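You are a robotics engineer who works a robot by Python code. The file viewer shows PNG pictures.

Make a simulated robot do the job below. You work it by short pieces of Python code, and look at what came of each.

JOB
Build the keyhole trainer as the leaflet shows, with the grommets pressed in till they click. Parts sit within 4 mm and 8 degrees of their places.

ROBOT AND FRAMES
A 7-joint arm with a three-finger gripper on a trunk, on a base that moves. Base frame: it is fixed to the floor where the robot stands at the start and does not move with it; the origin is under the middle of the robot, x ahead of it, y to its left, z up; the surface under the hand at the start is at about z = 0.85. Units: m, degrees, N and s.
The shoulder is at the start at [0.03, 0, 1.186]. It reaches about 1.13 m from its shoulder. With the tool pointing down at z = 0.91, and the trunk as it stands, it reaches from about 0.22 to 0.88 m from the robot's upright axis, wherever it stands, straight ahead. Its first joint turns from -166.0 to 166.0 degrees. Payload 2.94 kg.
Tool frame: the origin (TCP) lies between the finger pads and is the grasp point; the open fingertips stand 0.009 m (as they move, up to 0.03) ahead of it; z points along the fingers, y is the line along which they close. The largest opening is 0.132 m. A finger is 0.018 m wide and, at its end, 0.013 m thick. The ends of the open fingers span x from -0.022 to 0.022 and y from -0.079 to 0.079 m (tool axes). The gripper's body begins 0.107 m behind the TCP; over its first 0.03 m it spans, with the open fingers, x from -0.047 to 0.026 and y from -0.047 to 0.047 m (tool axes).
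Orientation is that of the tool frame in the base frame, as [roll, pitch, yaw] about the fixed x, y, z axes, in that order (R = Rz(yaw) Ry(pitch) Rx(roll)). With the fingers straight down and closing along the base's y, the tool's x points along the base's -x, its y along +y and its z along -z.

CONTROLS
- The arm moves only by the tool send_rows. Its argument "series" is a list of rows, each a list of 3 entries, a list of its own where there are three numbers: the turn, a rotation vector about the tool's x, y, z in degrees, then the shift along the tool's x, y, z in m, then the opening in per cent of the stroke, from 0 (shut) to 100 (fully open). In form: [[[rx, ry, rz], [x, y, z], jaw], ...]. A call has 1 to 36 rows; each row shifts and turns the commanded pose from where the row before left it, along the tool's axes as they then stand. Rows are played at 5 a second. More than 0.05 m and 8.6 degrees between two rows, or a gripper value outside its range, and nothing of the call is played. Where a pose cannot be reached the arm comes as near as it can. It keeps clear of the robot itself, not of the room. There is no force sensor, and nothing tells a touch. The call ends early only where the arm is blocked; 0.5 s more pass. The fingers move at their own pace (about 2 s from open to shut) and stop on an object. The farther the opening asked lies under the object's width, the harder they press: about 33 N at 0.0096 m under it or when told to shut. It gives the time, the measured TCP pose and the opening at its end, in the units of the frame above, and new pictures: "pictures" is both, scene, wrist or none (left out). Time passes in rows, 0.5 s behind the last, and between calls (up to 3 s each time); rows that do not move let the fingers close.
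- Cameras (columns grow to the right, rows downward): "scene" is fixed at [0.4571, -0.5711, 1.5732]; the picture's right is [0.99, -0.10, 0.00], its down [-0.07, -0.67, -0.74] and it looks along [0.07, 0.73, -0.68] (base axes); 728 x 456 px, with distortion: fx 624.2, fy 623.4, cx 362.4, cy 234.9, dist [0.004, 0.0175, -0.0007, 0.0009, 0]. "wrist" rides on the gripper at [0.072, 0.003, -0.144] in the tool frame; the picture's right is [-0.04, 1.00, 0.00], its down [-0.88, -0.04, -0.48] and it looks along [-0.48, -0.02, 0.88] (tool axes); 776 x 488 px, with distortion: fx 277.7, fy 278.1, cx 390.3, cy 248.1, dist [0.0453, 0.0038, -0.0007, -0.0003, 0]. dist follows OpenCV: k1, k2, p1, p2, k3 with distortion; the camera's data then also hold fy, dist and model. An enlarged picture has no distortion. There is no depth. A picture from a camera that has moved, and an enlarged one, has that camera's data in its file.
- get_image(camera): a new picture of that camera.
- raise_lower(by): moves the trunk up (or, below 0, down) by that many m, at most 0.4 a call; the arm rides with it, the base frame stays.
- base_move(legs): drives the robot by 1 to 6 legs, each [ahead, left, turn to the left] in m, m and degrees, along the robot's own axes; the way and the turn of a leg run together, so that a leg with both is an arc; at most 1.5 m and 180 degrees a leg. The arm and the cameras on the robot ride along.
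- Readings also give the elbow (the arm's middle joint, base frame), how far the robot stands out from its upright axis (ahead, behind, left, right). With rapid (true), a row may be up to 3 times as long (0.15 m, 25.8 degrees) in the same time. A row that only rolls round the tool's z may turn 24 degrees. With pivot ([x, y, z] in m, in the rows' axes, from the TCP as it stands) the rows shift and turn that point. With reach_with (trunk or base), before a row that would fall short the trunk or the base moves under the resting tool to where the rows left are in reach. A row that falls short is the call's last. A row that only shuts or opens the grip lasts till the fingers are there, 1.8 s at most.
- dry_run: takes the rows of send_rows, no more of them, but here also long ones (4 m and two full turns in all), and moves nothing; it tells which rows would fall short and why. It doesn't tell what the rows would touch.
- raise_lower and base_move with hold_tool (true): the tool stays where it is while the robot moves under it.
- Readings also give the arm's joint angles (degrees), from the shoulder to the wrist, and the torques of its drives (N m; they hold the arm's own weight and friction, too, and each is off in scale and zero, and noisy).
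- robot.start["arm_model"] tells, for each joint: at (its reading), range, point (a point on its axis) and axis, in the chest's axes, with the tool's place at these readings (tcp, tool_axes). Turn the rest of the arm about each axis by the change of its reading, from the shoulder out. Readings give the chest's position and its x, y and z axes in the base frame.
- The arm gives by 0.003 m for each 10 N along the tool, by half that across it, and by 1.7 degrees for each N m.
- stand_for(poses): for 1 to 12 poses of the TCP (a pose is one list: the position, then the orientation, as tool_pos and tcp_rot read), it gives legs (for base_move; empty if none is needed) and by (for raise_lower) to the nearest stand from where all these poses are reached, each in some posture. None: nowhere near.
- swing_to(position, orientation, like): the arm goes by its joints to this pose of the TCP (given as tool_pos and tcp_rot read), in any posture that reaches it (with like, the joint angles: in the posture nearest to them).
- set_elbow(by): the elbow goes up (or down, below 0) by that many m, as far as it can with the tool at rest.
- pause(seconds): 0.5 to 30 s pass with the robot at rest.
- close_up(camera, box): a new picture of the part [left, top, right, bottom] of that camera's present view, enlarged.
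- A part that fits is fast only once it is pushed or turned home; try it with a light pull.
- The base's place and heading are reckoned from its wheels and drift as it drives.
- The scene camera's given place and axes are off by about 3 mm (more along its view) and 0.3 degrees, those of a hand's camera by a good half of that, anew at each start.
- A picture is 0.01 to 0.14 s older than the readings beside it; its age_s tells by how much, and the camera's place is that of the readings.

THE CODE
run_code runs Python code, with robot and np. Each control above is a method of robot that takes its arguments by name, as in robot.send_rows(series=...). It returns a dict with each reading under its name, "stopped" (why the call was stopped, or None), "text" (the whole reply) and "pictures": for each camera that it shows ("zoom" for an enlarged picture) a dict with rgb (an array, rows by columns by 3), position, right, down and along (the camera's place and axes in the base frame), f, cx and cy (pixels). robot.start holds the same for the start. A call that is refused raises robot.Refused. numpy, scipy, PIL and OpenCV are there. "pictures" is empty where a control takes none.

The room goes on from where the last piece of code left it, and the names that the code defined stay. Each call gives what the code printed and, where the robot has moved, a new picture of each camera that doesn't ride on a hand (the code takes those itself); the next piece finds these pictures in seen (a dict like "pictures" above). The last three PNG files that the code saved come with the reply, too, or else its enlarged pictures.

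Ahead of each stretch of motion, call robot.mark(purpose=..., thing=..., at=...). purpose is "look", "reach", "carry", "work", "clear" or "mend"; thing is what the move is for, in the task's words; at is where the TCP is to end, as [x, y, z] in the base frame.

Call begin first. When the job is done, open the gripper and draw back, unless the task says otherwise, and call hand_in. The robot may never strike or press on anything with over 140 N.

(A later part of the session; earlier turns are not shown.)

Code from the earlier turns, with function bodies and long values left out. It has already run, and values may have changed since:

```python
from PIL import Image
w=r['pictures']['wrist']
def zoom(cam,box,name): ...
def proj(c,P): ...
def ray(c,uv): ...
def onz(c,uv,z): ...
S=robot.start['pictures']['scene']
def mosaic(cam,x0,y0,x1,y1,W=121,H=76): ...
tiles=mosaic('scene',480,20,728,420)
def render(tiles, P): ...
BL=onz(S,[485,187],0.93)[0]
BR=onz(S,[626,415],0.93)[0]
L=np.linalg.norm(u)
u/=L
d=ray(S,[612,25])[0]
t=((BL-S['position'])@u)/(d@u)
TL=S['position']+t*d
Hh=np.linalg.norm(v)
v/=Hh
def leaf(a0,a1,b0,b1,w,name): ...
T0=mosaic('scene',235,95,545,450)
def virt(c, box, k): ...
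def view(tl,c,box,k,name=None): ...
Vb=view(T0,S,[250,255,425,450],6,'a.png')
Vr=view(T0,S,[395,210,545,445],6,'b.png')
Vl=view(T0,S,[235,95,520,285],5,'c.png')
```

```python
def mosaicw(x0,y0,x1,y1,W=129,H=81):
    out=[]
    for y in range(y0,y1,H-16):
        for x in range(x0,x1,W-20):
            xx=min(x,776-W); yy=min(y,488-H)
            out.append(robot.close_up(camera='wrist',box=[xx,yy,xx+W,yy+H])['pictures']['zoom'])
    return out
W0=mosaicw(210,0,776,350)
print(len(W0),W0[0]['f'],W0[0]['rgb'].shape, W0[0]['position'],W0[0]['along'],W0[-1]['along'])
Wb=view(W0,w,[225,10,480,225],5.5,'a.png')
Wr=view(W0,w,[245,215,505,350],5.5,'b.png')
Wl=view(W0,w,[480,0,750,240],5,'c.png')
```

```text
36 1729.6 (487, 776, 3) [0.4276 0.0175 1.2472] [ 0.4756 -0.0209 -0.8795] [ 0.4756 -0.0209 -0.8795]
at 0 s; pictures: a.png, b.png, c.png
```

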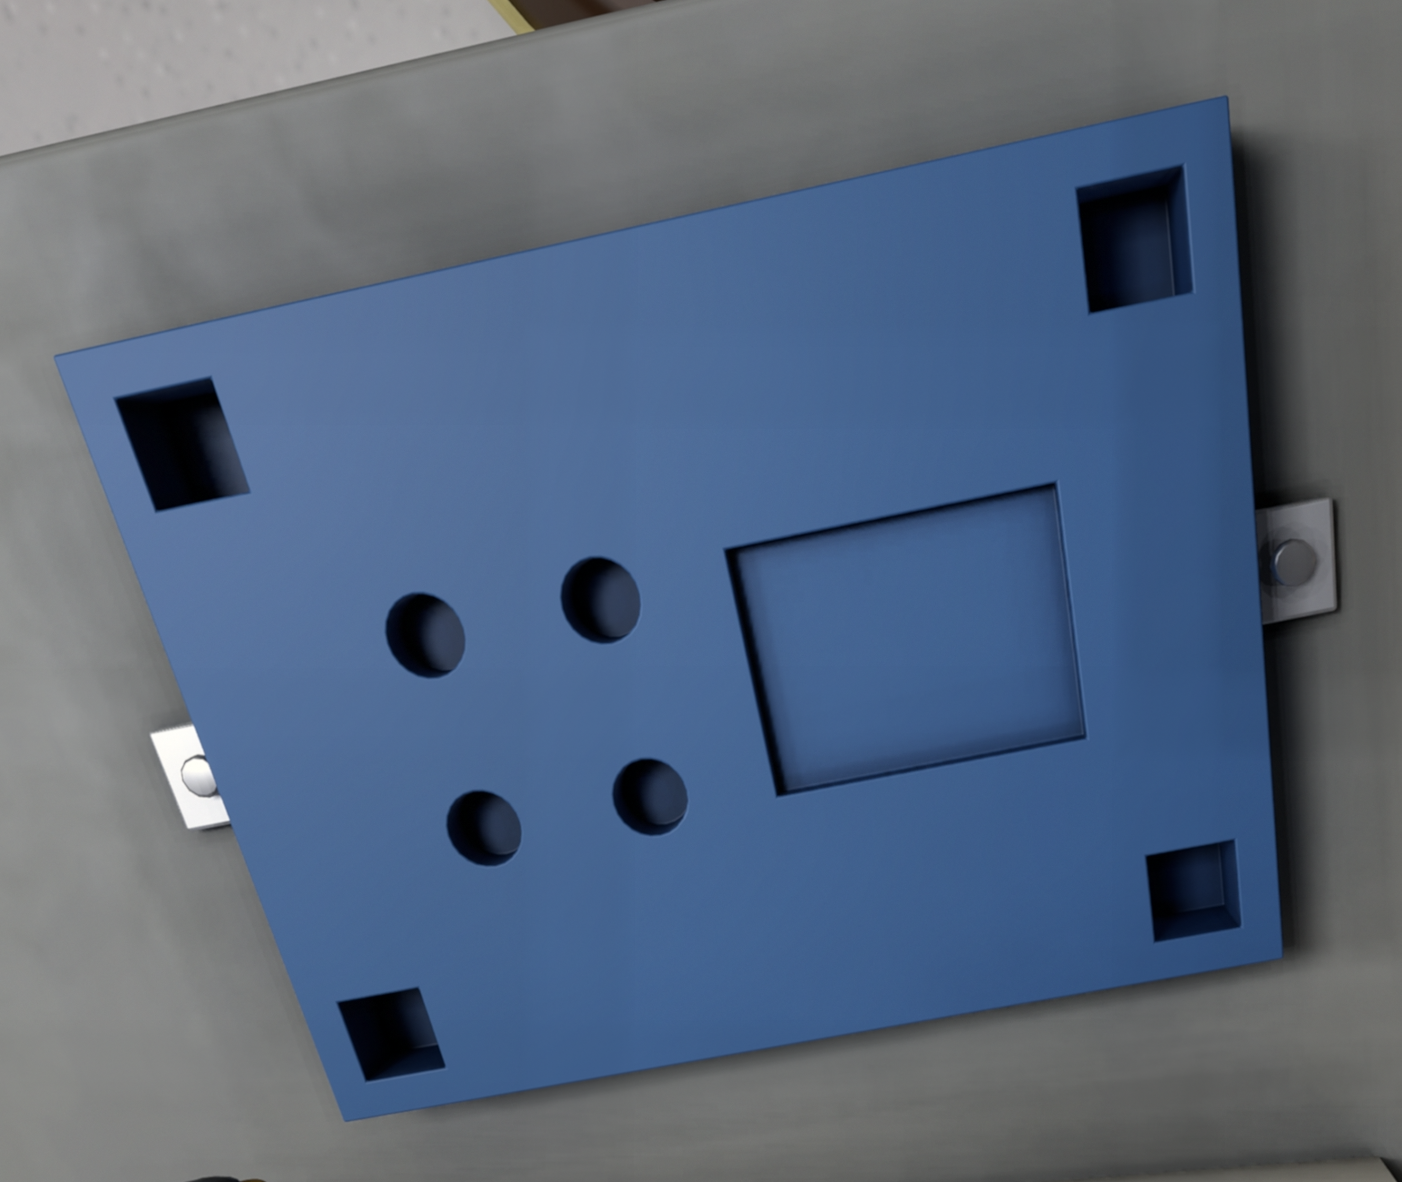

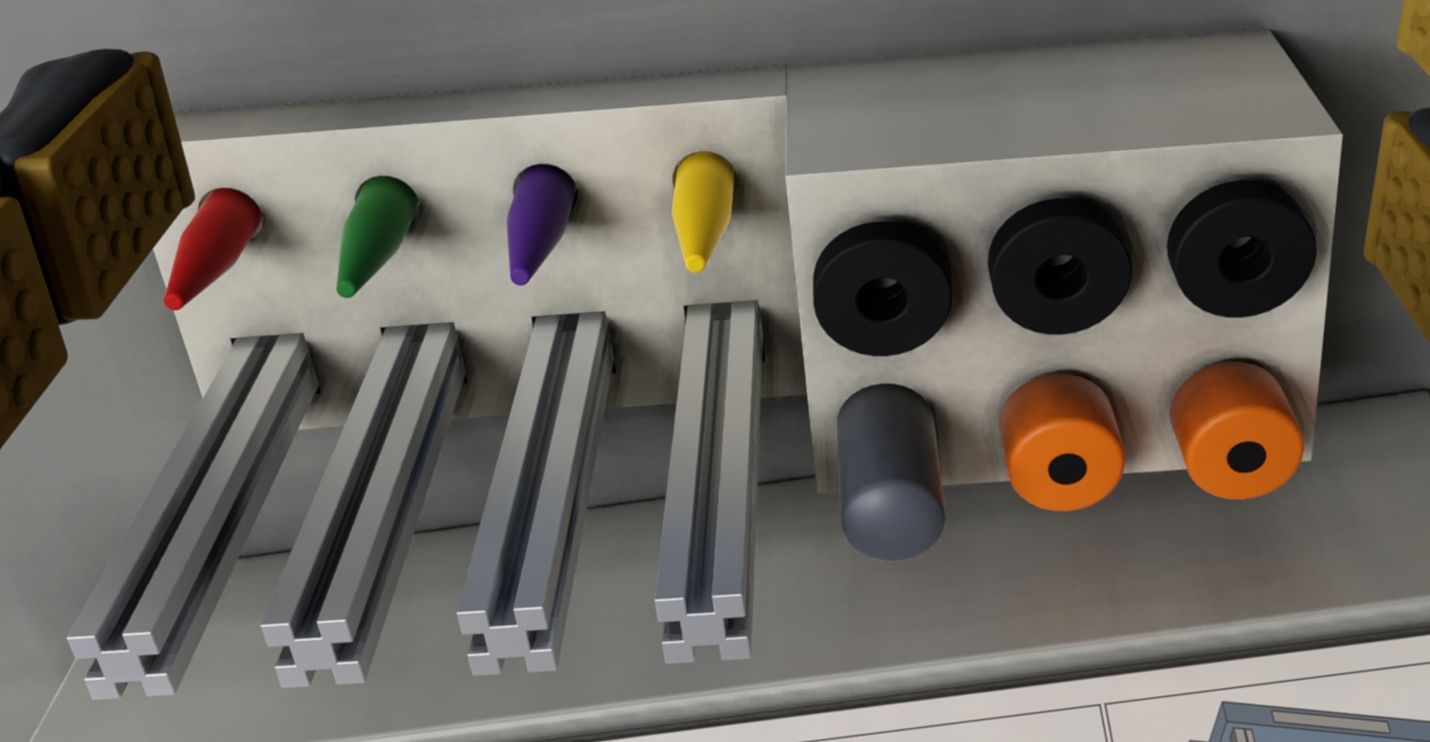

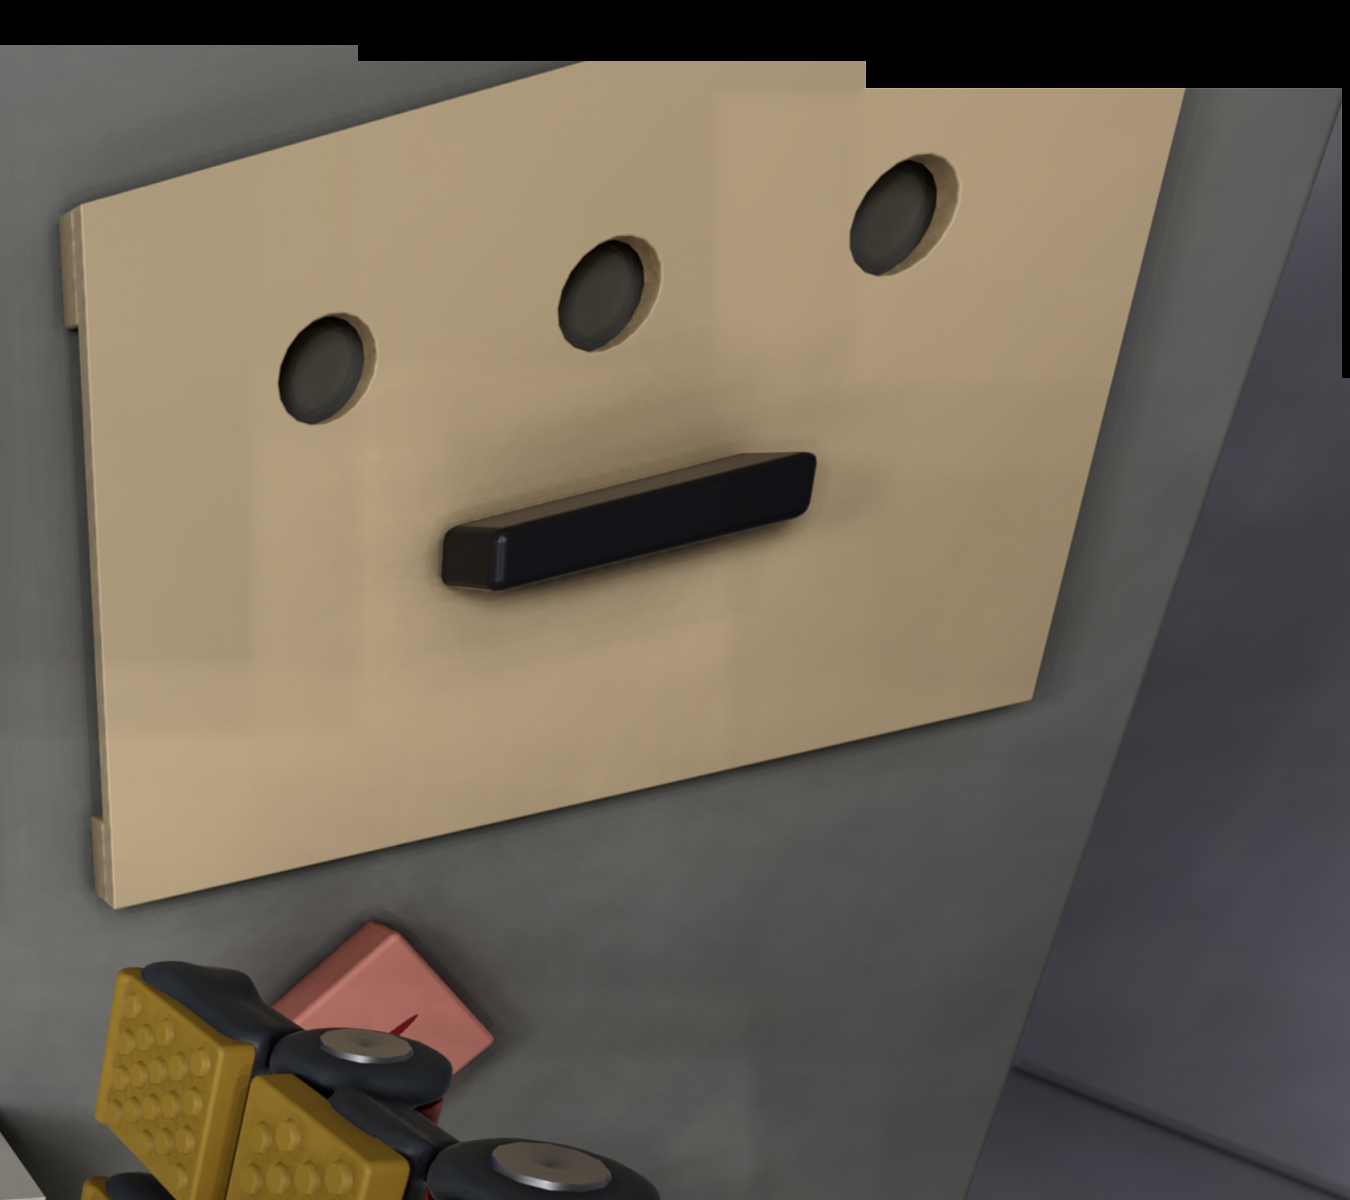

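```python
np.set_printoptions(precision=4,suppress=True,linewidth=150)
def tri(obs):
    A=np.zeros((3,3)); b=np.zeros(3); L=[]
    for c,uv in obs:
        d=ray(c,uv)[0]; M=np.eye(3)-np.outer(d,d); A+=M; b+=M@c['position']; L.append((M,c['position']))
    P=np.linalg.solve(A,b)
    return P,[round(float(np.linalg.norm(M@(P-p))*1000),1) for M,p in L]
C={
'FL':((Vb,(61,191)),(Wb,(1228,96))),
'BL':((Vb,(713,77)),(Wb,(1282,958))),
'BR':((Vb,(979,852)),(Wb,(345,1121))),
'FR':((Vb,(193,1020)),(Wb,(55,356))),
'sFL_fl':((Vb,(102,210)),(Wb,(1184,164))),
'sFL_br':((Vb,(196,257)),(Wb,(1089,314))),
'sBL_fl':((Vb,(607,122)),(Wb,(1235,840))),
'sBL_br':((Vb,(705,166)),(Wb,(1154,942))),
'sBR_fl':((Vb,(807,765)),(Wb,(419,987))),
'sBR_br':((Vb,(926,826)),(Wb,(366,1081))),
'sFR_fl':((Vb,(216,886)),(Wb,(212,376))),
'sFR_br':((Vb,(330,952)),(Wb,(156,512))),
'rFL':((Vb,(316,267)),(Wb,(1057,482))),
'rBL':((Vb,(524,230)),(Wb,(1086,738))),
'rBR':((Vb,(585,451)),(Wb,(777,797))),
'rFR':((Vb,(367,492)),(Wb,(724,549))),
'hFL':((Vb,(411,585.5)),(Wb,(601,600))),
'hBL':((Vb,(591,550.5)),(Wb,(650.5,796.5))),
'hBR':((Vb,(629.5,692)),(Wb,(484,828))),
'hFR':((Vb,(444,729.5)),(Wb,(425.5,635))),
'yel':((Vr,(310,577)),(Wr,(695,264))),
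'pur':((Vr,(358,728)),(Wr,(520,277))),
'grn':((Vr,(411,892)),(Wr,(346,290))),
'red':((Vr,(467,1070)),(Wr,(173,302))),
'p1':((Vr,(570,327)),(Wr,(703,629))),
'p2':((Vr,(632,478)),(Wr,(508,641))),
'p3':((Vr,(699,643)),(Wr,(314,654))),
'p4':((Vr,(772,819)),(Wr,(121,665))),
'g1':((Vr,(189,137)),(Wr,(1245,259))),
'g2':((Vr,(233,256)),(Wr,(1061,277))),
'g3':((Vr,(285,380)),(Wr,(881,299))),
'o1':((Vr,(395,89)),(Wr,(1246,457))),
'o2':((Vr,(442,209)),(Wr,(1067,468))),
'rkFL':((Vr,(75,125)),(Wr,(1342,133))),
'rkFM':((Vr,(186,504)),(Wr,(787,176))),
'rkFM2':((Vr,(175,632)),(Wr,(786,96))),
'lFR':((Vl,(171,854)),(Wl,(82,205))),
'lBR':((Vl,(657,753)),(Wl,(115,908))),
'lh1':((Vl,(275,716)),(Wl,(328,368))),
'lh2':((Vl,(238,600)),(Wl,(610,293))),
'lh3':((Vl,(204,494)),(Wl,(904,214))),
'padBL':((Vl,(744,524)),(Wl,(494,1040))),
'padFL':((Vl,(663,595)),(Wl,(396,933))),
}
P3={}
for k,o in C.items():
    P3[k],e=tri(o); print(k,P3[k],e)
```

```text
FL [0.367  0.0804 0.8824] [1.3, 1.3]
BL [0.5338 0.1035 0.8818] [1.4, 1.4]
BR [ 0.5654 -0.1322  0.8825] [1.1, 1.1]
FR [ 0.3987 -0.1549  0.8825] [1.1, 1.1]
sFL_fl [0.3772 0.0725 0.8828] [1.4, 1.4]
sFL_br [0.4006 0.0546 0.8825] [1.2, 1.2]
sBL_fl [0.5053 0.0903 0.8818] [1.2, 1.2]
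sBL_br [0.5285 0.0723 0.882 ] [1.3, 1.3]
sBR_fl [ 0.5317 -0.1067  0.8822] [1.2, 1.2]
sBR_br [ 0.5551 -0.1246  0.8824] [1.2, 1.2]
sFR_fl [ 0.4036 -0.1239  0.8827] [1.2, 1.2]
sFR_br [ 0.4272 -0.1421  0.8827] [1.0, 1.0]
rFL [0.4299 0.0484 0.8823] [1.1, 1.1]
rBL [0.4814 0.0552 0.8822] [1.4, 1.4]
rBR [ 0.4909 -0.0156  0.8824] [1.1, 1.1]
rFR [ 0.4395 -0.0227  0.8828] [1.2, 1.2]
hFL [ 0.4483 -0.0503  0.8827] [1.3, 1.3]
hBL [ 0.4897 -0.0447  0.8825] [1.3, 1.3]
hBR [ 0.495  -0.0841  0.8826] [1.2, 1.2]
hFR [ 0.4536 -0.0897  0.8827] [1.3, 1.3]
yel [ 0.6288 -0.0172  0.9188] [1.1, 1.1]
pur [ 0.6305 -0.0618  0.9191] [1.1, 1.1]
grn [ 0.6325 -0.1065  0.9192] [1.1, 1.1]
red [ 0.634  -0.1511  0.9195] [1.1, 1.1]
p1 [ 0.6803 -0.0148  0.9924] [1.1, 1.1]
p2 [ 0.6822 -0.0594  0.9922] [1.0, 1.0]
p3 [ 0.684  -0.1043  0.9922] [0.7, 0.7]
p4 [ 0.6855 -0.1489  0.9926] [1.0, 1.0]
g1 [0.6232 0.1163 0.935 ] [1.3, 1.3]
g2 [0.6263 0.0724 0.9352] [1.2, 1.2]
g3 [0.6305 0.029  0.9358] [1.3, 1.3]
o1 [0.6762 0.1194 0.9436] [1.2, 1.2]
o2 [0.6779 0.0747 0.9436] [1.3, 1.3]
rkFL [0.5987 0.1412 0.9189] [1.3, 1.3]
rkFM [0.6042 0.0071 0.9197] [1.1, 1.1]
rkFM2 [0.6043 0.0066 0.8742] [1.4, 1.4]
lFR [0.3789 0.1362 0.87  ] [1.2, 1.2]
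lBR [0.5369 0.1683 0.8677] [1.4, 1.4]
lh1 [0.4123 0.1971 0.8701] [1.5, 1.5]
lh2 [0.4005 0.2568 0.8709] [1.5, 1.5]
lh3 [0.3887 0.3163 0.8714] [1.5, 1.5]
padBL [0.5807 0.2846 0.8662] [1.4, 1.4]
padFL [0.5474 0.2478 0.8672] [1.4, 1.4]
at 0 s; pictures: none, as the robot has not moved
```

```python
from scipy.spatial.transform import Rotation as Rot, Slerp
def Rof(r): return Rot.from_euler('xyz',r['tcp_rot'],degrees=True).as_matrix()
R0=np.diag([-1.,1,-1])
def Ry(yaw): return Rot.from_euler('z',yaw,degrees=True).as_matrix()@R0
def yawof(R): return np.degrees(np.arctan2(-R[0,1],R[1,1]))
ST=dict(p=np.array(robot.start['tool_pos'],float),R=Rof(robot.start),jaw=100.,last=robot.start)
WMAX=0.1322
def pct(wd): return float(np.clip(wd/WMAX*100,0,100))
def plan(wps,v=0.22,wv=38.,acc=0.5,rnd=0.03,vend=None):
    """wps: list of (pos,R or None,jaw or None[,speed]) -> list of (p,R,jaw) at 5 Hz, corners rounded"""
    P=[ST['p']];Rs=[ST['R']];J=[ST['jaw']];V=[]
    for wp in wps:
        P.append(np.array(wp[0],float)); Rs.append(Rs[-1] if wp[1] is None else wp[1]); J.append(J[-1] if wp[2] is None else wp[2]); V.append(wp[3] if len(wp)>3 else v)
    P=np.array(P); n=len(P)-1
    sl=Slerp(np.arange(n+1),Rot.from_matrix(np.array(Rs)))
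    ang=[np.degrees(Rot.from_matrix(Rs[i].T@Rs[i+1]).magnitude()) for i in range(n)]
    Ls=np.array([max(np.linalg.norm(P[i+1]-P[i]),ang[i]*V[i]/wv,1e-5) for i in range(n)])
    cs=np.r_[0,np.cumsum(Ls)]
    s=np.linspace(0,cs[-1],2000); uu=np.interp(s,cs,np.arange(n+1))
    X=np.stack([np.interp(s,cs,P[:,k]) for k in range(3)],1)
    for i in range(1,n):
        r=min(rnd,0.5*Ls[i-1],0.5*Ls[i]); m=(s>cs[i]-r)&(s<cs[i]+r)
        a=P[i]+(P[i-1]-P[i])*r/Ls[i-1]; b=P[i]+(P[i+1]-P[i])*r/Ls[i]
        t=((s[m]-cs[i]+r)/(2*r))[:,None]; X[m]=(1-t)**2*a+2*t*(1-t)*P[i]+t*t*b
    vm=np.array(V)[np.clip(np.searchsorted(cs,s,side='right')-1,0,n-1)].astype(float); ds=s[1]-s[0]
    vm[0]=vm[-1]=0.004
    for i in range(1,len(s)): vm[i]=min(vm[i],np.sqrt(vm[i-1]**2+2*acc*ds))
    for i in range(len(s)-2,-1,-1): vm[i]=min(vm[i],np.sqrt(vm[i+1]**2+2*acc*ds))
    tt=np.r_[0,np.cumsum(2*ds/(vm[1:]+vm[:-1]))]
    N=max(1,int(np.ceil(tt[-1]/0.2))); out=[]
    for k in range(1,N+1):
        t=tt[-1]*k/N; ui=min(np.interp(t,tt,uu),n)
        out.append((np.array([np.interp(t,tt,X[:,j]) for j in range(3)]),sl(ui).as_matrix(),J[min(n,int(np.floor(ui-1e-9))+1)]))
    return out
def torows(path):
    p,R=ST['p'],ST['R']; rows=[]
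    for q,Q,j in path:
        rows.append([[float(x) for x in Rot.from_matrix(R.T@Q).as_rotvec(degrees=True)],[float(x) for x in R.T@(q-p)],float(j)]); p,R=q,Q
    return rows
LOG=[]
def report(r):
    R=Rof(r); e=np.array(r['tool_pos'])-ST['p']; er=Rot.from_matrix(R@ST['R'].T).as_rotvec(degrees=True)
    print('t',r['t'],'pos',r['tool_pos'],'rot',r['tcp_rot'],'yaw %.2f'%yawof(R),'w',r['gripper_width'],'| meas-cmd mm',np.round(e*1000,1),'deg',np.round(er,2),'stopped',r['stopped'])
    print('   q',r['joint angles'],'tau',r['joint torques'],'chest',r['chest position'])
def play(path,**kw):
    assert len(path)<=36,len(path)
    r=robot.send_rows(series=torows(path),**kw)
    ST['p'],ST['R'],ST['jaw']=path[-1]; ST['last']=r; LOG.append((ST['p'].copy(),ST['R'].copy(),r))
    report(r)
    if r['stopped']: print(r['text'])
    return r
def go(wps,**kw): return play(plan(wps,**kw))
def grip(j,n=1): return play([(ST['p'],ST['R'],j)]*n)
pc=onz(Vl,[(663,595),(744,524),(904,599),(826,673)],0.867); print(pc,pc.mean(0))
for a,b in((0,1),(1,2),(3,2),(0,3)):
    d=pc[b]-pc[a]; print(np.linalg.norm(d),np.degrees(np.arctan2(d[1],d[0])))
path=plan([((0.590,0.243,0.95),Ry(47.5),pct(0.092))])
print(len(path)); d=robot.dry_run(series=torows(path)); print(d)
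```

```text
[[0.5488 0.2492 0.867 ]
 [0.5817 0.285  0.867 ]
 [0.6319 0.2386 0.867 ]
 [0.5993 0.2033 0.867 ]] [0.5904 0.244  0.867 ]
0.04867630774697219 47.44228469343019
0.0682939800174383 -42.75947379698368
0.04802690284206653 47.387106141662265
0.06824852960513826 -42.214400735290994
9
{'stopped': None, 'text': 'every row is in reach', 'every row is in reach': '', 'pictures': {}}
at 0 s; pictures: scene
```

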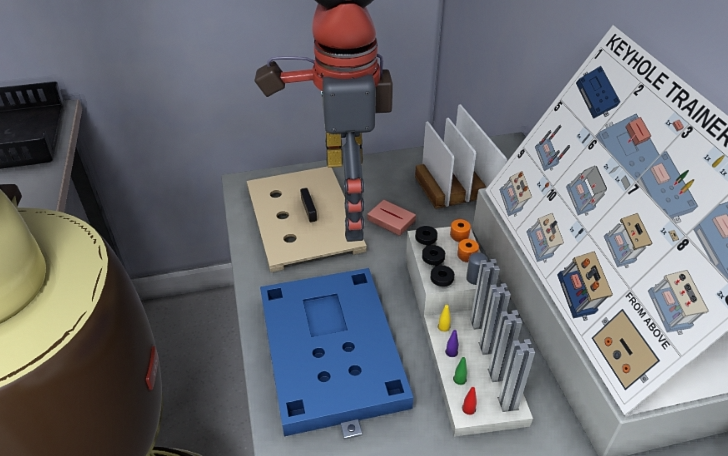

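```python
def totool(P,r): return (np.atleast_2d(P)-np.array(r['tool_pos']))@Rof(r)
def onplane(c,uv,p0,n):
    d=ray(c,uv); t=((np.array(p0)-c['position'])@n)/(d@n); return c['position']+d*t[:,None]
r0=robot.start
for o in (((Vl,(464,359)),(Wl,(120,970))),((Vl,(533,357)),(Wl,(97,1117)))):
    P,e=tri(o); print(totool(P,r0),e)
R=Rof(r0); p=np.array(r0['tool_pos'])
print('thumb',totool(onplane(w,[(131,328),(187,279),(225,248),(104,340)],p+0.011*R[:,0],R[:,0]),r0))
print('thumb pad',totool(onplane(w,[(272,225),(248,253),(243,260),(218,282),(213,287),(172,320)],p+0.009*R[:,0],R[:,0]),r0))
print('finger',totool(onplane(w,[(657,270),(595,234),(553,210)],p+0.024*R[:,0],R[:,0]),r0))
print('cam in tool',totool(w['position'],r0))
# table height from plate foot
def vert(c,uv,xy):
    d=ray(c,uv)[0]; t=((np.array(xy)-c['position'][:2])@d[:2])/(d[:2]@d[:2]); return c['position']+t*d
print(vert(Vb,(205,1088),P3['FR'][:2]),vert(Vb,(974,923),P3['BR'][:2]))
print('hole depth',vert(Vb,(411,617),P3['hFL'][:2]),vert(Vb,(315,924),onz(Vb,(315,866),0.8825)[0][:2]),vert(Vb,(523,244),P3['rBL'][:2]))
print('pad bottom',vert(Vl,(824,701),pc[3][:2]))
print('rack wood',onz(Vl,[(1002,567),(900,410)],0.853))
for b,t in (((1062,555),(1090,318)),((1163,533),(1198,295))):
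    B=onz(Vl,b,0.857)[0]; print(B,vert(Vl,t,B[:2]))
```

```text
[[0.0202 0.0634 0.0029]] [0.5, 0.5]
[[0.0023 0.0637 0.0037]] [0.3, 0.3]
thumb [[ 0.011  -0.0782 -0.0816]
 [ 0.011  -0.0785 -0.0561]
 [ 0.011  -0.0772 -0.0311]
 [ 0.011  -0.0819 -0.0859]]
thumb pad [[ 0.009  -0.0674 -0.0008]
 [ 0.009  -0.0664 -0.0332]
 [ 0.009  -0.0657 -0.0395]
 [ 0.009  -0.0675 -0.056 ]
 [ 0.009  -0.0676 -0.0593]
 [ 0.009  -0.0706 -0.0767]]
finger [[ 0.024   0.0737 -0.0797]
 [ 0.024   0.0722 -0.0566]
 [ 0.024   0.0702 -0.0326]]
cam in tool [[ 0.0702  0.0024 -0.1467]]
[ 0.4    -0.1547  0.8553] [ 0.5667 -0.1325  0.8562]
hole depth [ 0.449  -0.0503  0.8712] [ 0.4244 -0.1212  0.8605] [0.4823 0.0552 0.8776]
pad bottom [0.5992 0.2033 0.8541]
rack wood [[0.6731 0.2686 0.853 ]
 [0.6518 0.3639 0.853 ]]
[0.6945 0.2683 0.857 ] [0.6944 0.2684 0.9604]
[0.7333 0.2769 0.857 ] [0.7333 0.2769 0.9611]
at 0 s; pictures: none, as the robot has not moved
```

```python
robot.mark(purpose='reach',thing='suture pad',at=[0.590,0.244,0.925])
r=go([((0.590,0.244,1.0),Ry(47.5),pct(0.088)),((0.590,0.244,0.925),None,None)],rnd=0.05)
def snap(cam):
    return robot.get_image(camera=cam)['pictures'][cam]
def look(cam,box,k,name=None,c=None):
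    """stitched, undistorted enlarged view of a box (given in undistorted px)"""
    if c is None: c=snap(cam)
    Wd,Hd=(776,488) if cam=='wrist' else (728,456)
    tw=Wd/min(k,6); th=Hd/min(k,6)
    x0,y0,x1,y1=box
    nx=max(1,int(np.ceil((x1-x0-tw*0.2)/(tw*0.72)))) if x1-x0>tw*0.9 else 1
    ny=max(1,int(np.ceil((y1-y0-th*0.2)/(th*0.72)))) if y1-y0>th*0.9 else 1
    xs=np.linspace(x0+tw*0.42,x1-tw*0.42,nx) if nx>1 else [(x0+x1)/2]
    ys=np.linspace(y0+th*0.42,y1-th*0.42,ny) if ny>1 else [(y0+y1)/2]
    und={k_:v_ for k_,v_ in c.items() if k_ not in('dist','fy')}
    tl=[]
    for y in ys:
        for x in xs:
            uu=proj(c,c['position']+ray(und,[x,y]))[0]
            a=float(np.clip(uu[0]-tw/2,0,Wd-tw)); b=float(np.clip(uu[1]-th/2,0,Hd-th))
            tl.append(robot.close_up(camera=cam,box=[int(a),int(b),int(a+tw),int(b+th)])['pictures']['zoom'])
    V=view(tl,c,box,k,name); V['cam']=cam; V['r']=ST['last']
    return V
w1=snap('wrist'); Image.fromarray(w1['rgb']).save('w.png')
print(totool(w1['position'],r), Rof(r).T@w1['along'], Rof(r0).T@w['along'])
```

```text
t 3.4 pos [0.5889, 0.2434, 0.9287] rot [179.9, -0.2, -132.5] yaw 47.50 w 0.0886 | meas-cmd mm [-1.1 -0.6  3.7] deg [-0.08  0.21 -0.  ] stopped None
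   q [-23.5, 27.5, 24.7, 87.6, -0.1, 40.1, -24.0] tau [1.14, -30.2, -23.53, -11.5, -0.62, -0.15, 0.04] chest [0.0055, 0.0026, 1.1842]
[[ 0.0725  0.0036 -0.1435]] [-0.4762 -0.0214  0.8791] [-0.4756 -0.0209  0.8795]
at 3 s; pictures: scene, w.png
```

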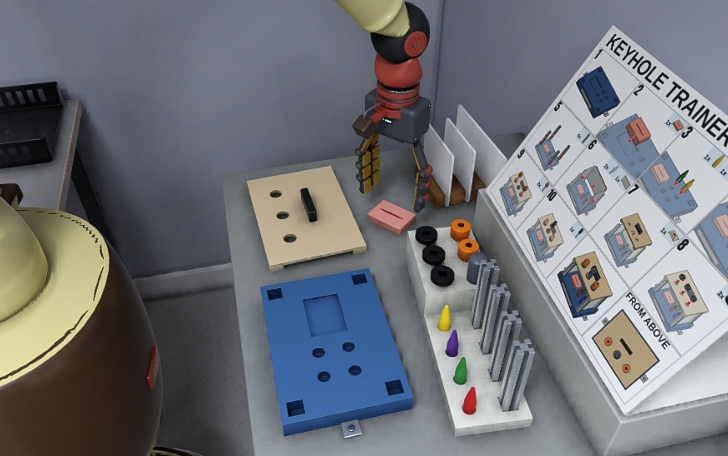

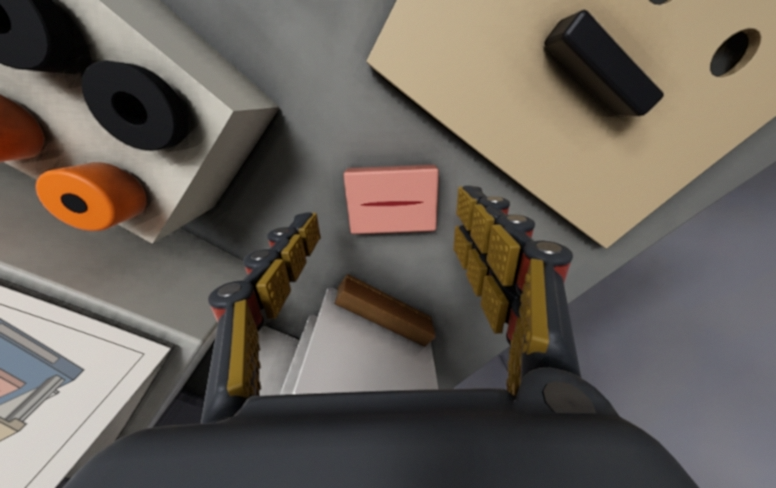

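```python
print(r['text'])
print(robot.get_image(camera='wrist').keys())
A1=look('wrist',[270,140,520,290],6,'a.png',w1)
S1=look('scene',[340,130,460,245],6,'b.png')
A2=look('wrist',[0,0,776,260],2,'c.png',w1)
```

```text
t: 3.4
tool_pos: [0.5889, 0.2434, 0.9287]
tcp_rot: [179.9, -0.2, -132.5]
gripper_width: 0.0886
joint angles: [-23.5, 27.5, 24.7, 87.6, -0.1, 40.1, -24.0]
joint torques: [1.14, -30.2, -23.53, -11.5, -0.62, -0.15, 0.04]
elbow: [0.3096, 0.1213, 1.4913]
joints allow a turn about the tool's z of: [190.0, -140.0]
trunk travel left (down, up): [-0.25, 0.29]
robot x, y, heading: [0.0011, 0.0005, 0.2]
stands out: [0.654, 0.27, 0.303, 0.27]
chest position: [0.0055, 0.0026, 1.1842]
chest axes: [[1.0, 0.0, -0.0049], [0.0, 1.0, -0.0028], [0.0049, 0.0028, 1.0]]
dict_keys(['stopped', 'text', 'taken', 'pictures'])
at 3 s; pictures: a.png, b.png, c.png
```

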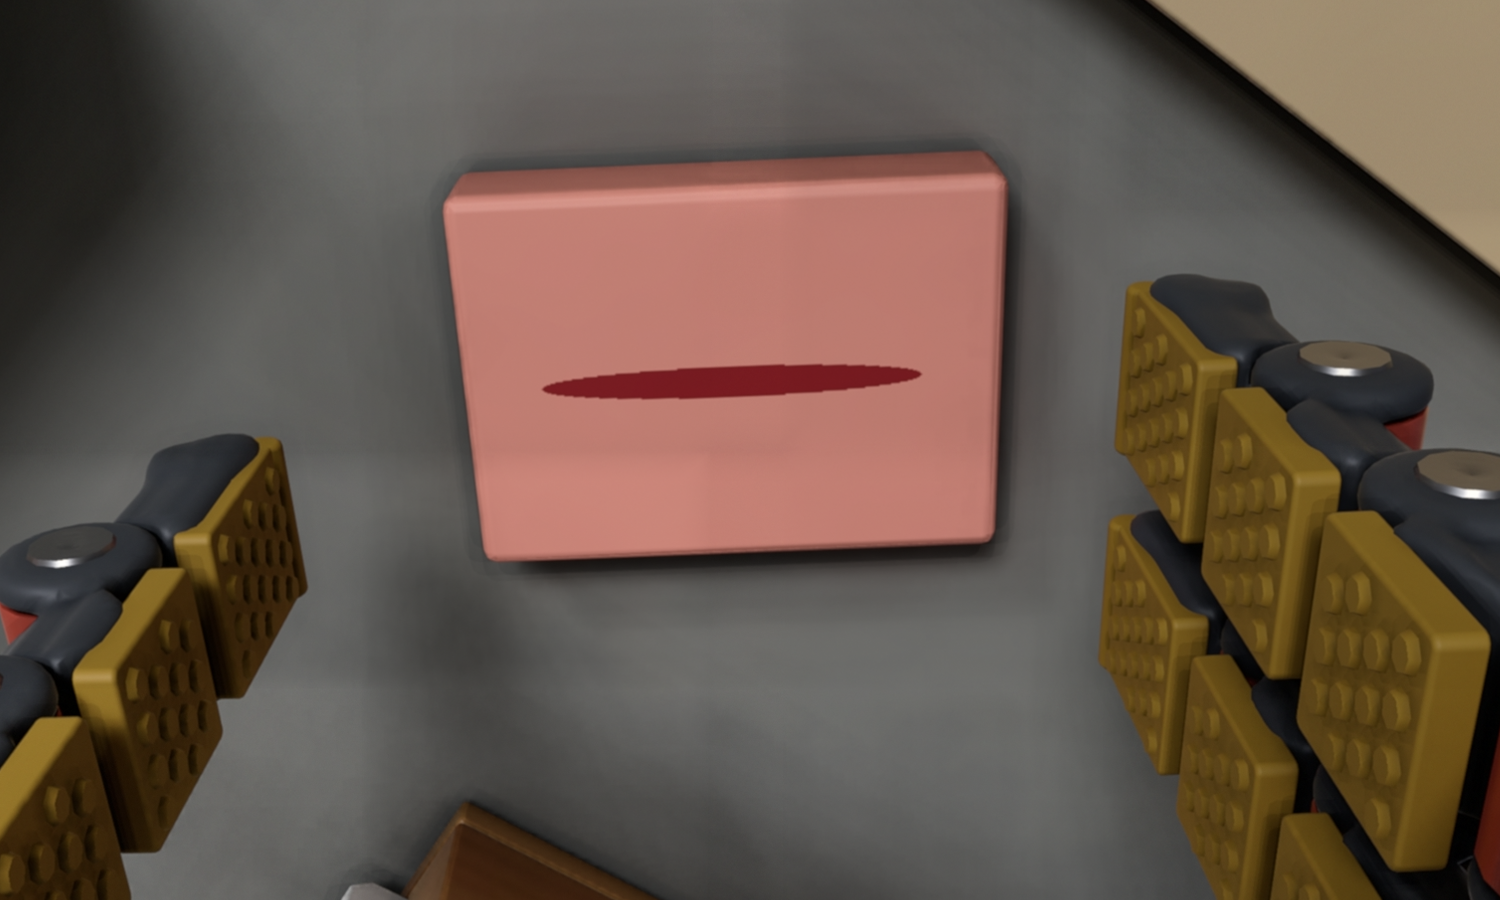

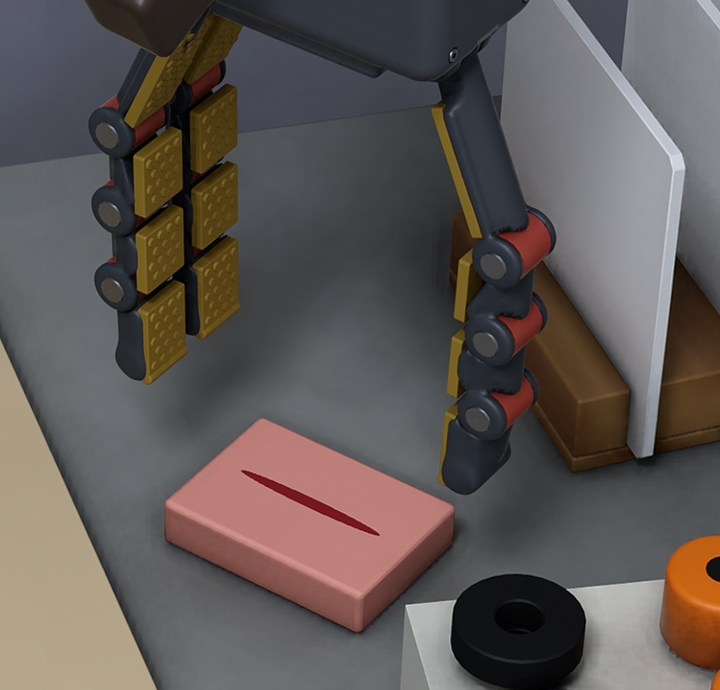

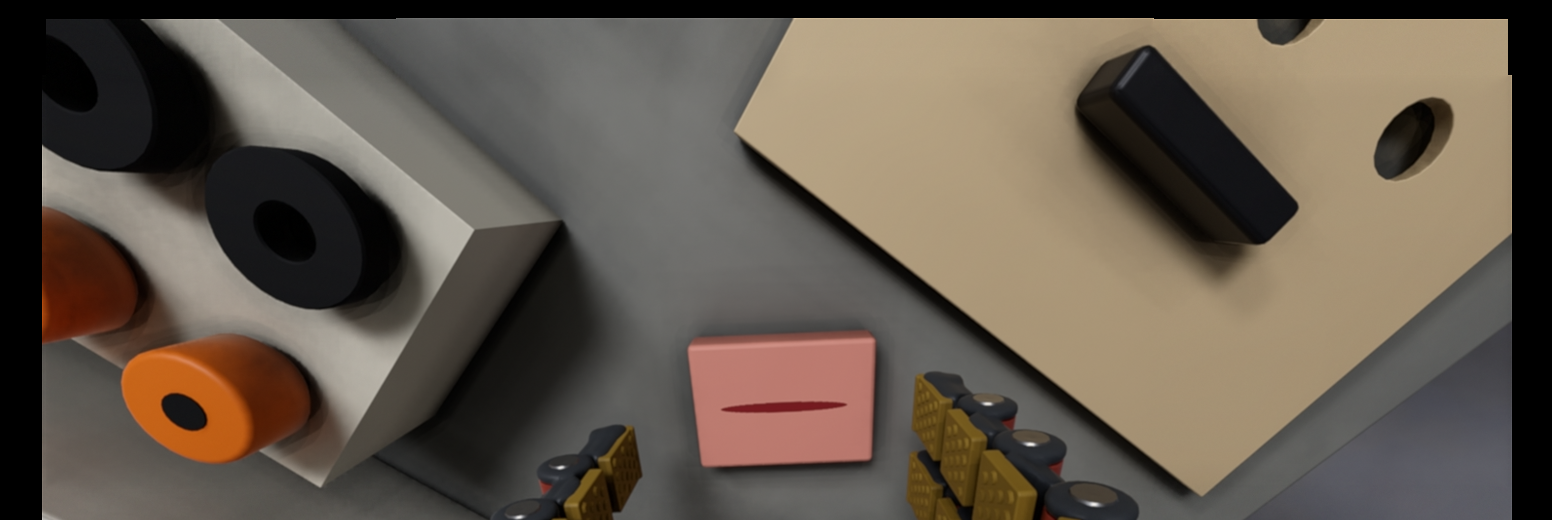

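```python
from scipy.optimize import least_squares
from scipy.sparse import lil_matrix
RC=np.array([Rof(r).T@w1[k] for k in('right','down','along')]).T   # camera axes in tool
RC=0.5*(RC+np.array([Rof(r0).T@w[k] for k in('right','down','along')]).T); RC=Rot.from_matrix(RC).as_matrix()
PC=np.array([0.0724,0.0035,-0.1436])
def axes(c): return Rot.from_matrix(np.array([c['right'],c['down'],c['along']]).T).as_matrix()
def iss(c): return np.linalg.norm(c['position']-S['position'])<1e-3
def vkey(c): return 'S' if iss(c) else tuple(np.round(c['position'],4))
OBS=[]
def add(name,c,uv,sig=1.5):
    OBS.append((name,vkey(c),c['position'].copy(),axes(c),np.array([(uv[0]-c['cx'])/c['f'],(uv[1]-c['cy'])/c['f']]),sig/c['f']))
for k,o in C.items():
    if k.startswith('pad'): continue
    for c,uv in o: add(k,c,uv,1.5 if k[0] not in 'pg' else 2.5)
for n,a,b in [('slitR',(543,389),(380,535)),('slitL',(921,374),(241,471)),('f1d1',(1345,356),(111,290)),('f1d2',(1472,471),(109,213)),('f1t1',(71,545),(478,418)),
              ('f1c1',(1130,288),(150,383)),('f1c2',(1117,448),(186,351)),('f1c3',(1110,524),(204,337)),('f1c4',(1100,662),(239,307))]:
    add(n,A1,a,2.5); add(n,S1,b,2)
for n,a in [('rkFL',(473,230)),('lBR',(734,131)),('lBL',(1203,496)),('lh3',(1413,138)),('g1',(285,231)),('o1',(184,411))]: add(n,A2,a,1.2)
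add('lBL',Wl,(1032,699))
CAL=dict(s=np.zeros(6),m=np.zeros(6),v={})
def rv(x): return Rot.from_rotvec(x).as_matrix()
def corr(key,p,A,s,m,v):
    if key=='S': return p+s[:3], rv(s[3:])@A
    Rt=A@RC.T; pt=p-Rt@PC
    Rt=rv(v[3:])@Rt; pt=pt+v[:3]
    return pt+Rt@(PC+m[:3]), Rt@rv(m[3:])@RC
EXTRA=[]
def ba(vs=(0.0004,0.05),show=True):
    names=sorted({o[0] for o in OBS if sum(q[0]==o[0] for q in OBS)>1}); keys=sorted({o[1] for o in OBS if o[1]!='S'})
    ob=[o for o in OBS if o[0] in names]
    x0=[CAL['s'],CAL['m']]+[CAL['v'].get(k,np.zeros(6)) for k in keys]
    for n in names:
        Aa=np.zeros((3,3)); b=np.zeros(3)
        for o in ob:
            if o[0]==n:
                d=o[3]@np.r_[o[4],1]; d/=np.linalg.norm(d); M=np.eye(3)-np.outer(d,d); Aa+=M; b+=M@o[2]
        x0.append(np.linalg.solve(Aa,b))
    x0=np.concatenate(x0); nk=len(keys); off=12+6*nk
    cams={o[1]:(o[2],o[3]) for o in ob}
    allk=['S']+keys
    ci=np.array([allk.index(o[1]) for o in ob]); pi=np.array([names.index(o[0]) for o in ob]); UV=np.array([o[4] for o in ob]); SG=np.array([o[5] for o in ob])
    def f(x,parts=False):
        s,m=x[:6],x[6:12]; X=x[off:].reshape(-1,3)
        cc=[corr(k,*cams[k],s,m,x[12+6*(i-1):12+6*i] if i else None) if k in cams else (np.zeros(3),np.eye(3)) for i,k in enumerate(allk)]
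        Pp=np.array([c[0] for c in cc])[ci]; Aa=np.array([c[1] for c in cc])[ci]
        q=np.einsum('nij,ni->nj',Aa,X[pi]-Pp); e=(q[:,:2]/q[:,2:]-UV)/SG[:,None]
        if parts: return e
        e=e/np.sqrt(1+(e/3)**2)**0.5
        D=dict(zip(names,X))
        pr=[s[:3]/0.003,s[3:]/np.radians(0.3),m[:3]/0.0018,m[3:]/np.radians(0.18),(x[12:off].reshape(-1,6)/np.r_[[vs[0]]*3,[np.radians(vs[1])]*3]).ravel()]
        return np.concatenate([e.ravel()]+pr+[np.atleast_1d(g(D)) for g in EXTRA])
    sol=least_squares(f,x0,x_scale=1e-3,method='lm'); x=sol.x
    CAL['s'],CAL['m']=x[:6],x[6:12]
    for i,k in enumerate(keys): CAL['v'][k]=x[12+6*i:18+6*i]
    cov=np.linalg.inv(sol.jac.T@sol.jac); sd=np.sqrt(np.diag(cov))
    un=np.r_[[1000]*3,[57.3]*3]
    e=f(x,True)
    if show:
        print('rms',np.sqrt((e**2).mean()).round(2),'scene',np.round(x[:6]*un,2),'+-',np.round(sd[:6]*un,2)); print('mount',np.round(x[6:12]*un,2),'+-',np.round(sd[6:12]*un,2))
        for i,k in enumerate(keys): print(' view',np.array(k),np.round(CAL['v'][k]*un,2))
        for o,ee in zip(ob,e):
            if abs(ee).max()>2.5: print('  out',o[0],np.array(o[1]),ee.round(1))
    return dict(zip(names,x[off:].reshape(-1,3)))
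top=['FL','BL','BR','FR','sFL_fl','sFL_br','sBL_fl','sBL_br','sBR_fl','sBR_br','sFR_fl','sFR_br','rFL','rBL','rBR','rFR','hFL','hBL','hBR','hFR']
def level(ns,sg=0.0002): return lambda D:(np.array([D[n][2] for n in ns])-np.mean([D[n][2] for n in ns]))/sg
EXTRA=[level(top),level(['lFR','lBR','lBL','lh1','lh2','lh3'],0.0003),level(['rkFL','rkFM'],0.0003),level(['slitL','slitR'])]
X=ba()
for k,vv in X.items(): print(k,vv, totool(vv,r)[0] if k.startswith('f1') else '')
```

```text
rms 0.23 scene [ 0.94 -3.45  1.67 -0.04  0.34  0.08] +- [1.97 2.17 1.93 0.09 0.1  0.13]
mount [ 1.57  0.42  0.6   0.02  0.01 -0.01] +- [0.95 0.99 1.6  0.09 0.11 0.13]
 view [0.4276 0.0175 1.2472] [-0.09  0.11 -0.3   0.   -0.01  0.02]
 view [0.5378 0.1926 1.0725] [ 0.08 -0.05  0.27 -0.01 -0.   -0.02]
BL [0.5313 0.1039 0.879 ] 
BR [ 0.5634 -0.1329  0.879 ] 
FL [0.3635 0.0813 0.879 ] 
FR [ 0.3957 -0.1558  0.879 ] 
f1c1 [0.541  0.2552 0.9049] [0.0236 0.0432 0.0239]
f1c2 [0.5527 0.2675 0.9058] [0.0066 0.0429 0.023 ]
f1c3 [0.5589 0.2742 0.9052] [-0.0025  0.0429  0.0235]
f1c4 [0.5704 0.2867 0.9057] [-0.0195  0.0428  0.023 ]
f1d1 [0.5308 0.262  0.9337] [ 0.0255  0.0554 -0.0048]
f1d2 [0.5304 0.2622 0.9603] [ 0.0258  0.0558 -0.0314]
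f1t1 [0.6235 0.1948 0.9339] [ 0.0125 -0.0583 -0.0052]
g1 [0.6211 0.1167 0.9323] 
g2 [0.6243 0.0727 0.9325] 
g3 [0.6286 0.0291 0.933 ] 
grn [ 0.6309 -0.107   0.9161] 
hBL [ 0.4872 -0.0448  0.879 ] 
hBR [ 0.4925 -0.0845  0.879 ] 
hFL [ 0.4456 -0.0505  0.879 ] 
hFR [ 0.4509 -0.0902  0.879 ] 
lBL [0.4892 0.3954 0.8662] 
lBR [0.5339 0.1684 0.8661] 
lFR [0.3754 0.1375 0.8662] 
lh1 [0.4089 0.1989 0.8662] 
lh2 [0.397  0.2597 0.8662] 
lh3 [0.3849 0.32   0.8662] 
o1 [0.6743 0.12   0.9408] 
o2 [0.6761 0.075  0.941 ] 
p1 [ 0.6789 -0.0148  0.9898] 
p2 [ 0.6809 -0.0596  0.9895] 
p3 [ 0.6829 -0.1047  0.9894] 
p4 [ 0.6845 -0.1496  0.9898] 
pur [ 0.6289 -0.062   0.916 ] 
rBL [0.4787 0.0557 0.879 ] 
rBR [ 0.4884 -0.0156  0.879 ] 
rFL [0.427  0.0489 0.879 ] 
rFR [ 0.4367 -0.0226  0.879 ] 
red [ 0.6326 -0.1519  0.9163] 
rkFL [0.5965 0.1417 0.9164] 
rkFM [0.6023 0.0073 0.9165] 
rkFM2 [0.6023 0.0066 0.8709] 
sBL_br [0.526  0.0727 0.879 ] 
sBL_fl [0.5026 0.0908 0.879 ] 
sBR_br [ 0.553  -0.1253  0.879 ] 
sBR_fl [ 0.5295 -0.1072  0.879 ] 
sFL_br [0.3974 0.0552 0.879 ] 
sFL_fl [0.3737 0.0734 0.879 ] 
sFR_br [ 0.4244 -0.1429  0.879 ] 
sFR_fl [ 0.4006 -0.1246  0.879 ] 
slitL [0.5681 0.2597 0.8661] 
slitR [0.6042 0.2267 0.8661] 
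yel [ 0.627  -0.0173  0.9158]
at 3 s; pictures: none, as the robot has not moved
```

```python
def toolpose(c):
    A=axes(c); Rt=A@RC.T; return c['position']-Rt@PC, Rt
import inspect
def ba(vs=(0.0005,0.05),show=True):
    names=sorted({o[0] for o in OBS if sum(q[0]==o[0] for q in OBS)>1}); 
    ob=[o for o in OBS if o[0] in names]; keys=list(dict.fromkeys(o[1] for o in ob if o[1]!='S'))
    x0=[CAL['s'],CAL['m']]+[CAL['v'].get(k,np.zeros(6)) for k in keys]
    for n in names:
        Aa=np.zeros((3,3)); b=np.zeros(3)
        for o in ob:
            if o[0]==n:
                d=o[3]@np.r_[o[4],1]; d/=np.linalg.norm(d); M=np.eye(3)-np.outer(d,d); Aa+=M; b+=M@o[2]
        x0.append(np.linalg.solve(Aa,b))
    x0=np.concatenate(x0); nk=len(keys); off=12+6*nk
    cams={o[1]:(o[2],o[3]) for o in ob}
    allk=['S']+keys
    ci=np.array([allk.index(o[1]) for o in ob]); pi=np.array([names.index(o[0]) for o in ob]); UV=np.array([o[4] for o in ob]); SG=np.array([o[5] for o in ob])
    def f(x,parts=False):
        s,m=x[:6],x[6:12]; X=x[off:].reshape(-1,3)
        cc=[corr(k,*cams[k],s,m,x[12+6*(i-1):12+6*i] if i else None) for i,k in enumerate(allk)]
        Pp=np.array([c[0] for c in cc])[ci]; Aa=np.array([c[1] for c in cc])[ci]
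        q=np.einsum('nij,ni->nj',Aa,X[pi]-Pp); e=(q[:,:2]/q[:,2:]-UV)/SG[:,None]
        if parts: return e
        e=e/np.sqrt(1+(e/3)**2)**0.5
        D=dict(zip(names,X))
        def tl(k,P):
            i=allk.index(k); Rt=cc[i][1]@RC.T@rv(m[3:]).T; pt=cc[i][0]-Rt@(PC+m[:3]); return Rt.T@(P-pt)
        D['_t']=tl
        pr=[s[:3]/0.003,s[3:]/np.radians(0.3),m[:3]/0.0018,m[3:]/np.radians(0.18),(x[12:off].reshape(-1,6)/np.r_[[vs[0]]*3,[np.radians(vs[1])]*3]).ravel()]
        return np.concatenate([e.ravel()]+pr+[np.atleast_1d(g(D)) for g in EXTRA])
    sol=least_squares(f,x0,x_scale=1e-3,method='lm'); x=sol.x
    CAL['s'],CAL['m']=x[:6],x[6:12]
    for i,k in enumerate(keys): CAL['v'][k]=x[12+6*i:18+6*i]
    cov=np.linalg.inv(sol.jac.T@sol.jac); sd=np.sqrt(np.diag(cov))
    un=np.r_[[1000]*3,[57.3]*3]
    e=f(x,True)
    if show:
        print('cost',round(2*sol.cost,1),'rms',np.sqrt((e**2).mean()).round(2),'scene',np.round(x[:6]*un,2),'+-',np.round(sd[:6]*un,2)); print('mount',np.round(x[6:12]*un,2),'+-',np.round(sd[6:12]*un,2))
        for i,k in enumerate(keys): print(' view',np.array(k),np.round(CAL['v'][k]*un,2))
        for o,ee in zip(ob,e):
            if abs(ee).max()>2.5: print('  out',o[0],np.array(o[1]),ee.round(1))
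    return dict(zip(names,x[off:].reshape(-1,3)))
k1=vkey(A1)
def fs(D):
    t=lambda n:D['_t'](k1,D[n])
    return np.array([(t('f1c1')[0]+t('f1c4')[0]+t('f1c2')[0]+t('f1c3')[0])/4/0.0003,(t('f1d1')[1]+t('f1t1')[1])/2/0.0007])
EXTRA.append(fs)
def dist(a,b,L,sg): return lambda D:(np.linalg.norm(D[a]-D[b])-L)/sg
def sock(D):
    c={k:(D['s'+k+'_fl']+D['s'+k+'_br'])/2 for k in('FL','BL','BR','FR')}
    n=np.linalg.norm
    return np.array([n(c['FL']-c['BL'])-0.13,n(c['FR']-c['BR'])-0.13,n(c['FL']-c['FR'])-0.2,n(c['BL']-c['BR'])-0.2])/0.0005
EXTRA.append(sock)
X=ba()
for k in ('FL','BR','slitL','slitR','f1c1','f1c4','f1d1','f1t1'): print(k,X[k], totool(X[k],r)[0] if k.startswith('f1') else '')
print((X['slitL']+X['slitR'])/2)
def fix(c):
    k=vkey(c); p,A=corr(k,c['position'],axes(c),CAL['s'],CAL['m'],CAL['v'].get(k,np.zeros(6)))
    d=dict(c); d.update(position=p,right=A[:,0],down=A[:,1],along=A[:,2]); return d
print(vert(fix(S1),(359,632),onz(fix(S1),(359,597),X['slitL'][2])[0][:2]))
print(vert(fix(Vb),(205,1088),X['FR'][:2]),vert(fix(Vb),(974,923),X['BR'][:2]))
```

```text
cost 21.3 rms 0.24 scene [ 2.62 -2.85  1.67 -0.03  0.33  0.16] +- [1.78 1.32 1.87 0.09 0.1  0.12]
mount [-0.04  1.15  0.59  0.    0.04 -0.07] +- [0.57 0.66 1.59 0.09 0.11 0.13]
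 view [0.4276 0.0175 1.2472] [-0.49  0.32 -0.34  0.01  0.01  0.03]
 view [0.5378 0.1926 1.0725] [ 0.42 -0.24  0.29 -0.01 -0.01 -0.02]
FL [0.3643 0.0823 0.8786] 
BR [ 0.5647 -0.1317  0.8787] 
slitL [0.5689 0.2614 0.8656] 
slitR [0.6051 0.2283 0.8656] 
f1c1 [0.5418 0.2569 0.9042] [0.0218 0.0439 0.0246]
f1c4 [0.5713 0.2888 0.9046] [-0.0217  0.0436  0.0241]
f1d1 [0.5315 0.264  0.9329] [ 0.0236  0.0562 -0.004 ]
f1t1 [0.6244 0.1964 0.9336] [ 0.0107 -0.058  -0.005 ]
[0.587  0.2449 0.8656]
[0.596  0.2027 0.8522]
[ 0.3969 -0.1549  0.8516] [ 0.5649 -0.1318  0.8509]
at 3 s; pictures: none, as the robot has not moved
```

```python
ST['p']=np.array(r['tool_pos'])
robot.mark(purpose='reach',thing='suture pad',at=[0.587,0.2445,0.8865])
path=plan([((0.5868,0.2447,0.8865),None,pct(0.082))],v=0.1)
path+=[(path[-1][0],path[-1][1],pct(0.064))]
r=play(path)
A=look('wrist',[270,170,520,320],6,'a.png')
B=look('scene',[340,150,460,245],6,'b.png')
print(totool(A['position'],r))
```

```text
t 5.6 pos [0.5888, 0.2458, 0.8914] rot [179.3, 0.4, -132.5] yaw 47.50 w 0.0647 | meas-cmd mm [2.  1.1 4.9] deg [0.77 0.25 0.  ] stopped None
   q [-23.2, 30.5, 26.1, 86.4, 1.6, 36.6, -25.5] tau [2.79, -25.46, -17.89, -7.3, -1.44, -0.34, -0.02] chest [0.0038, 0.003, 1.1858]
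[[ 0.0721  0.0023 -0.1432]]
at 6 s; pictures: scene, a.png, b.png
```

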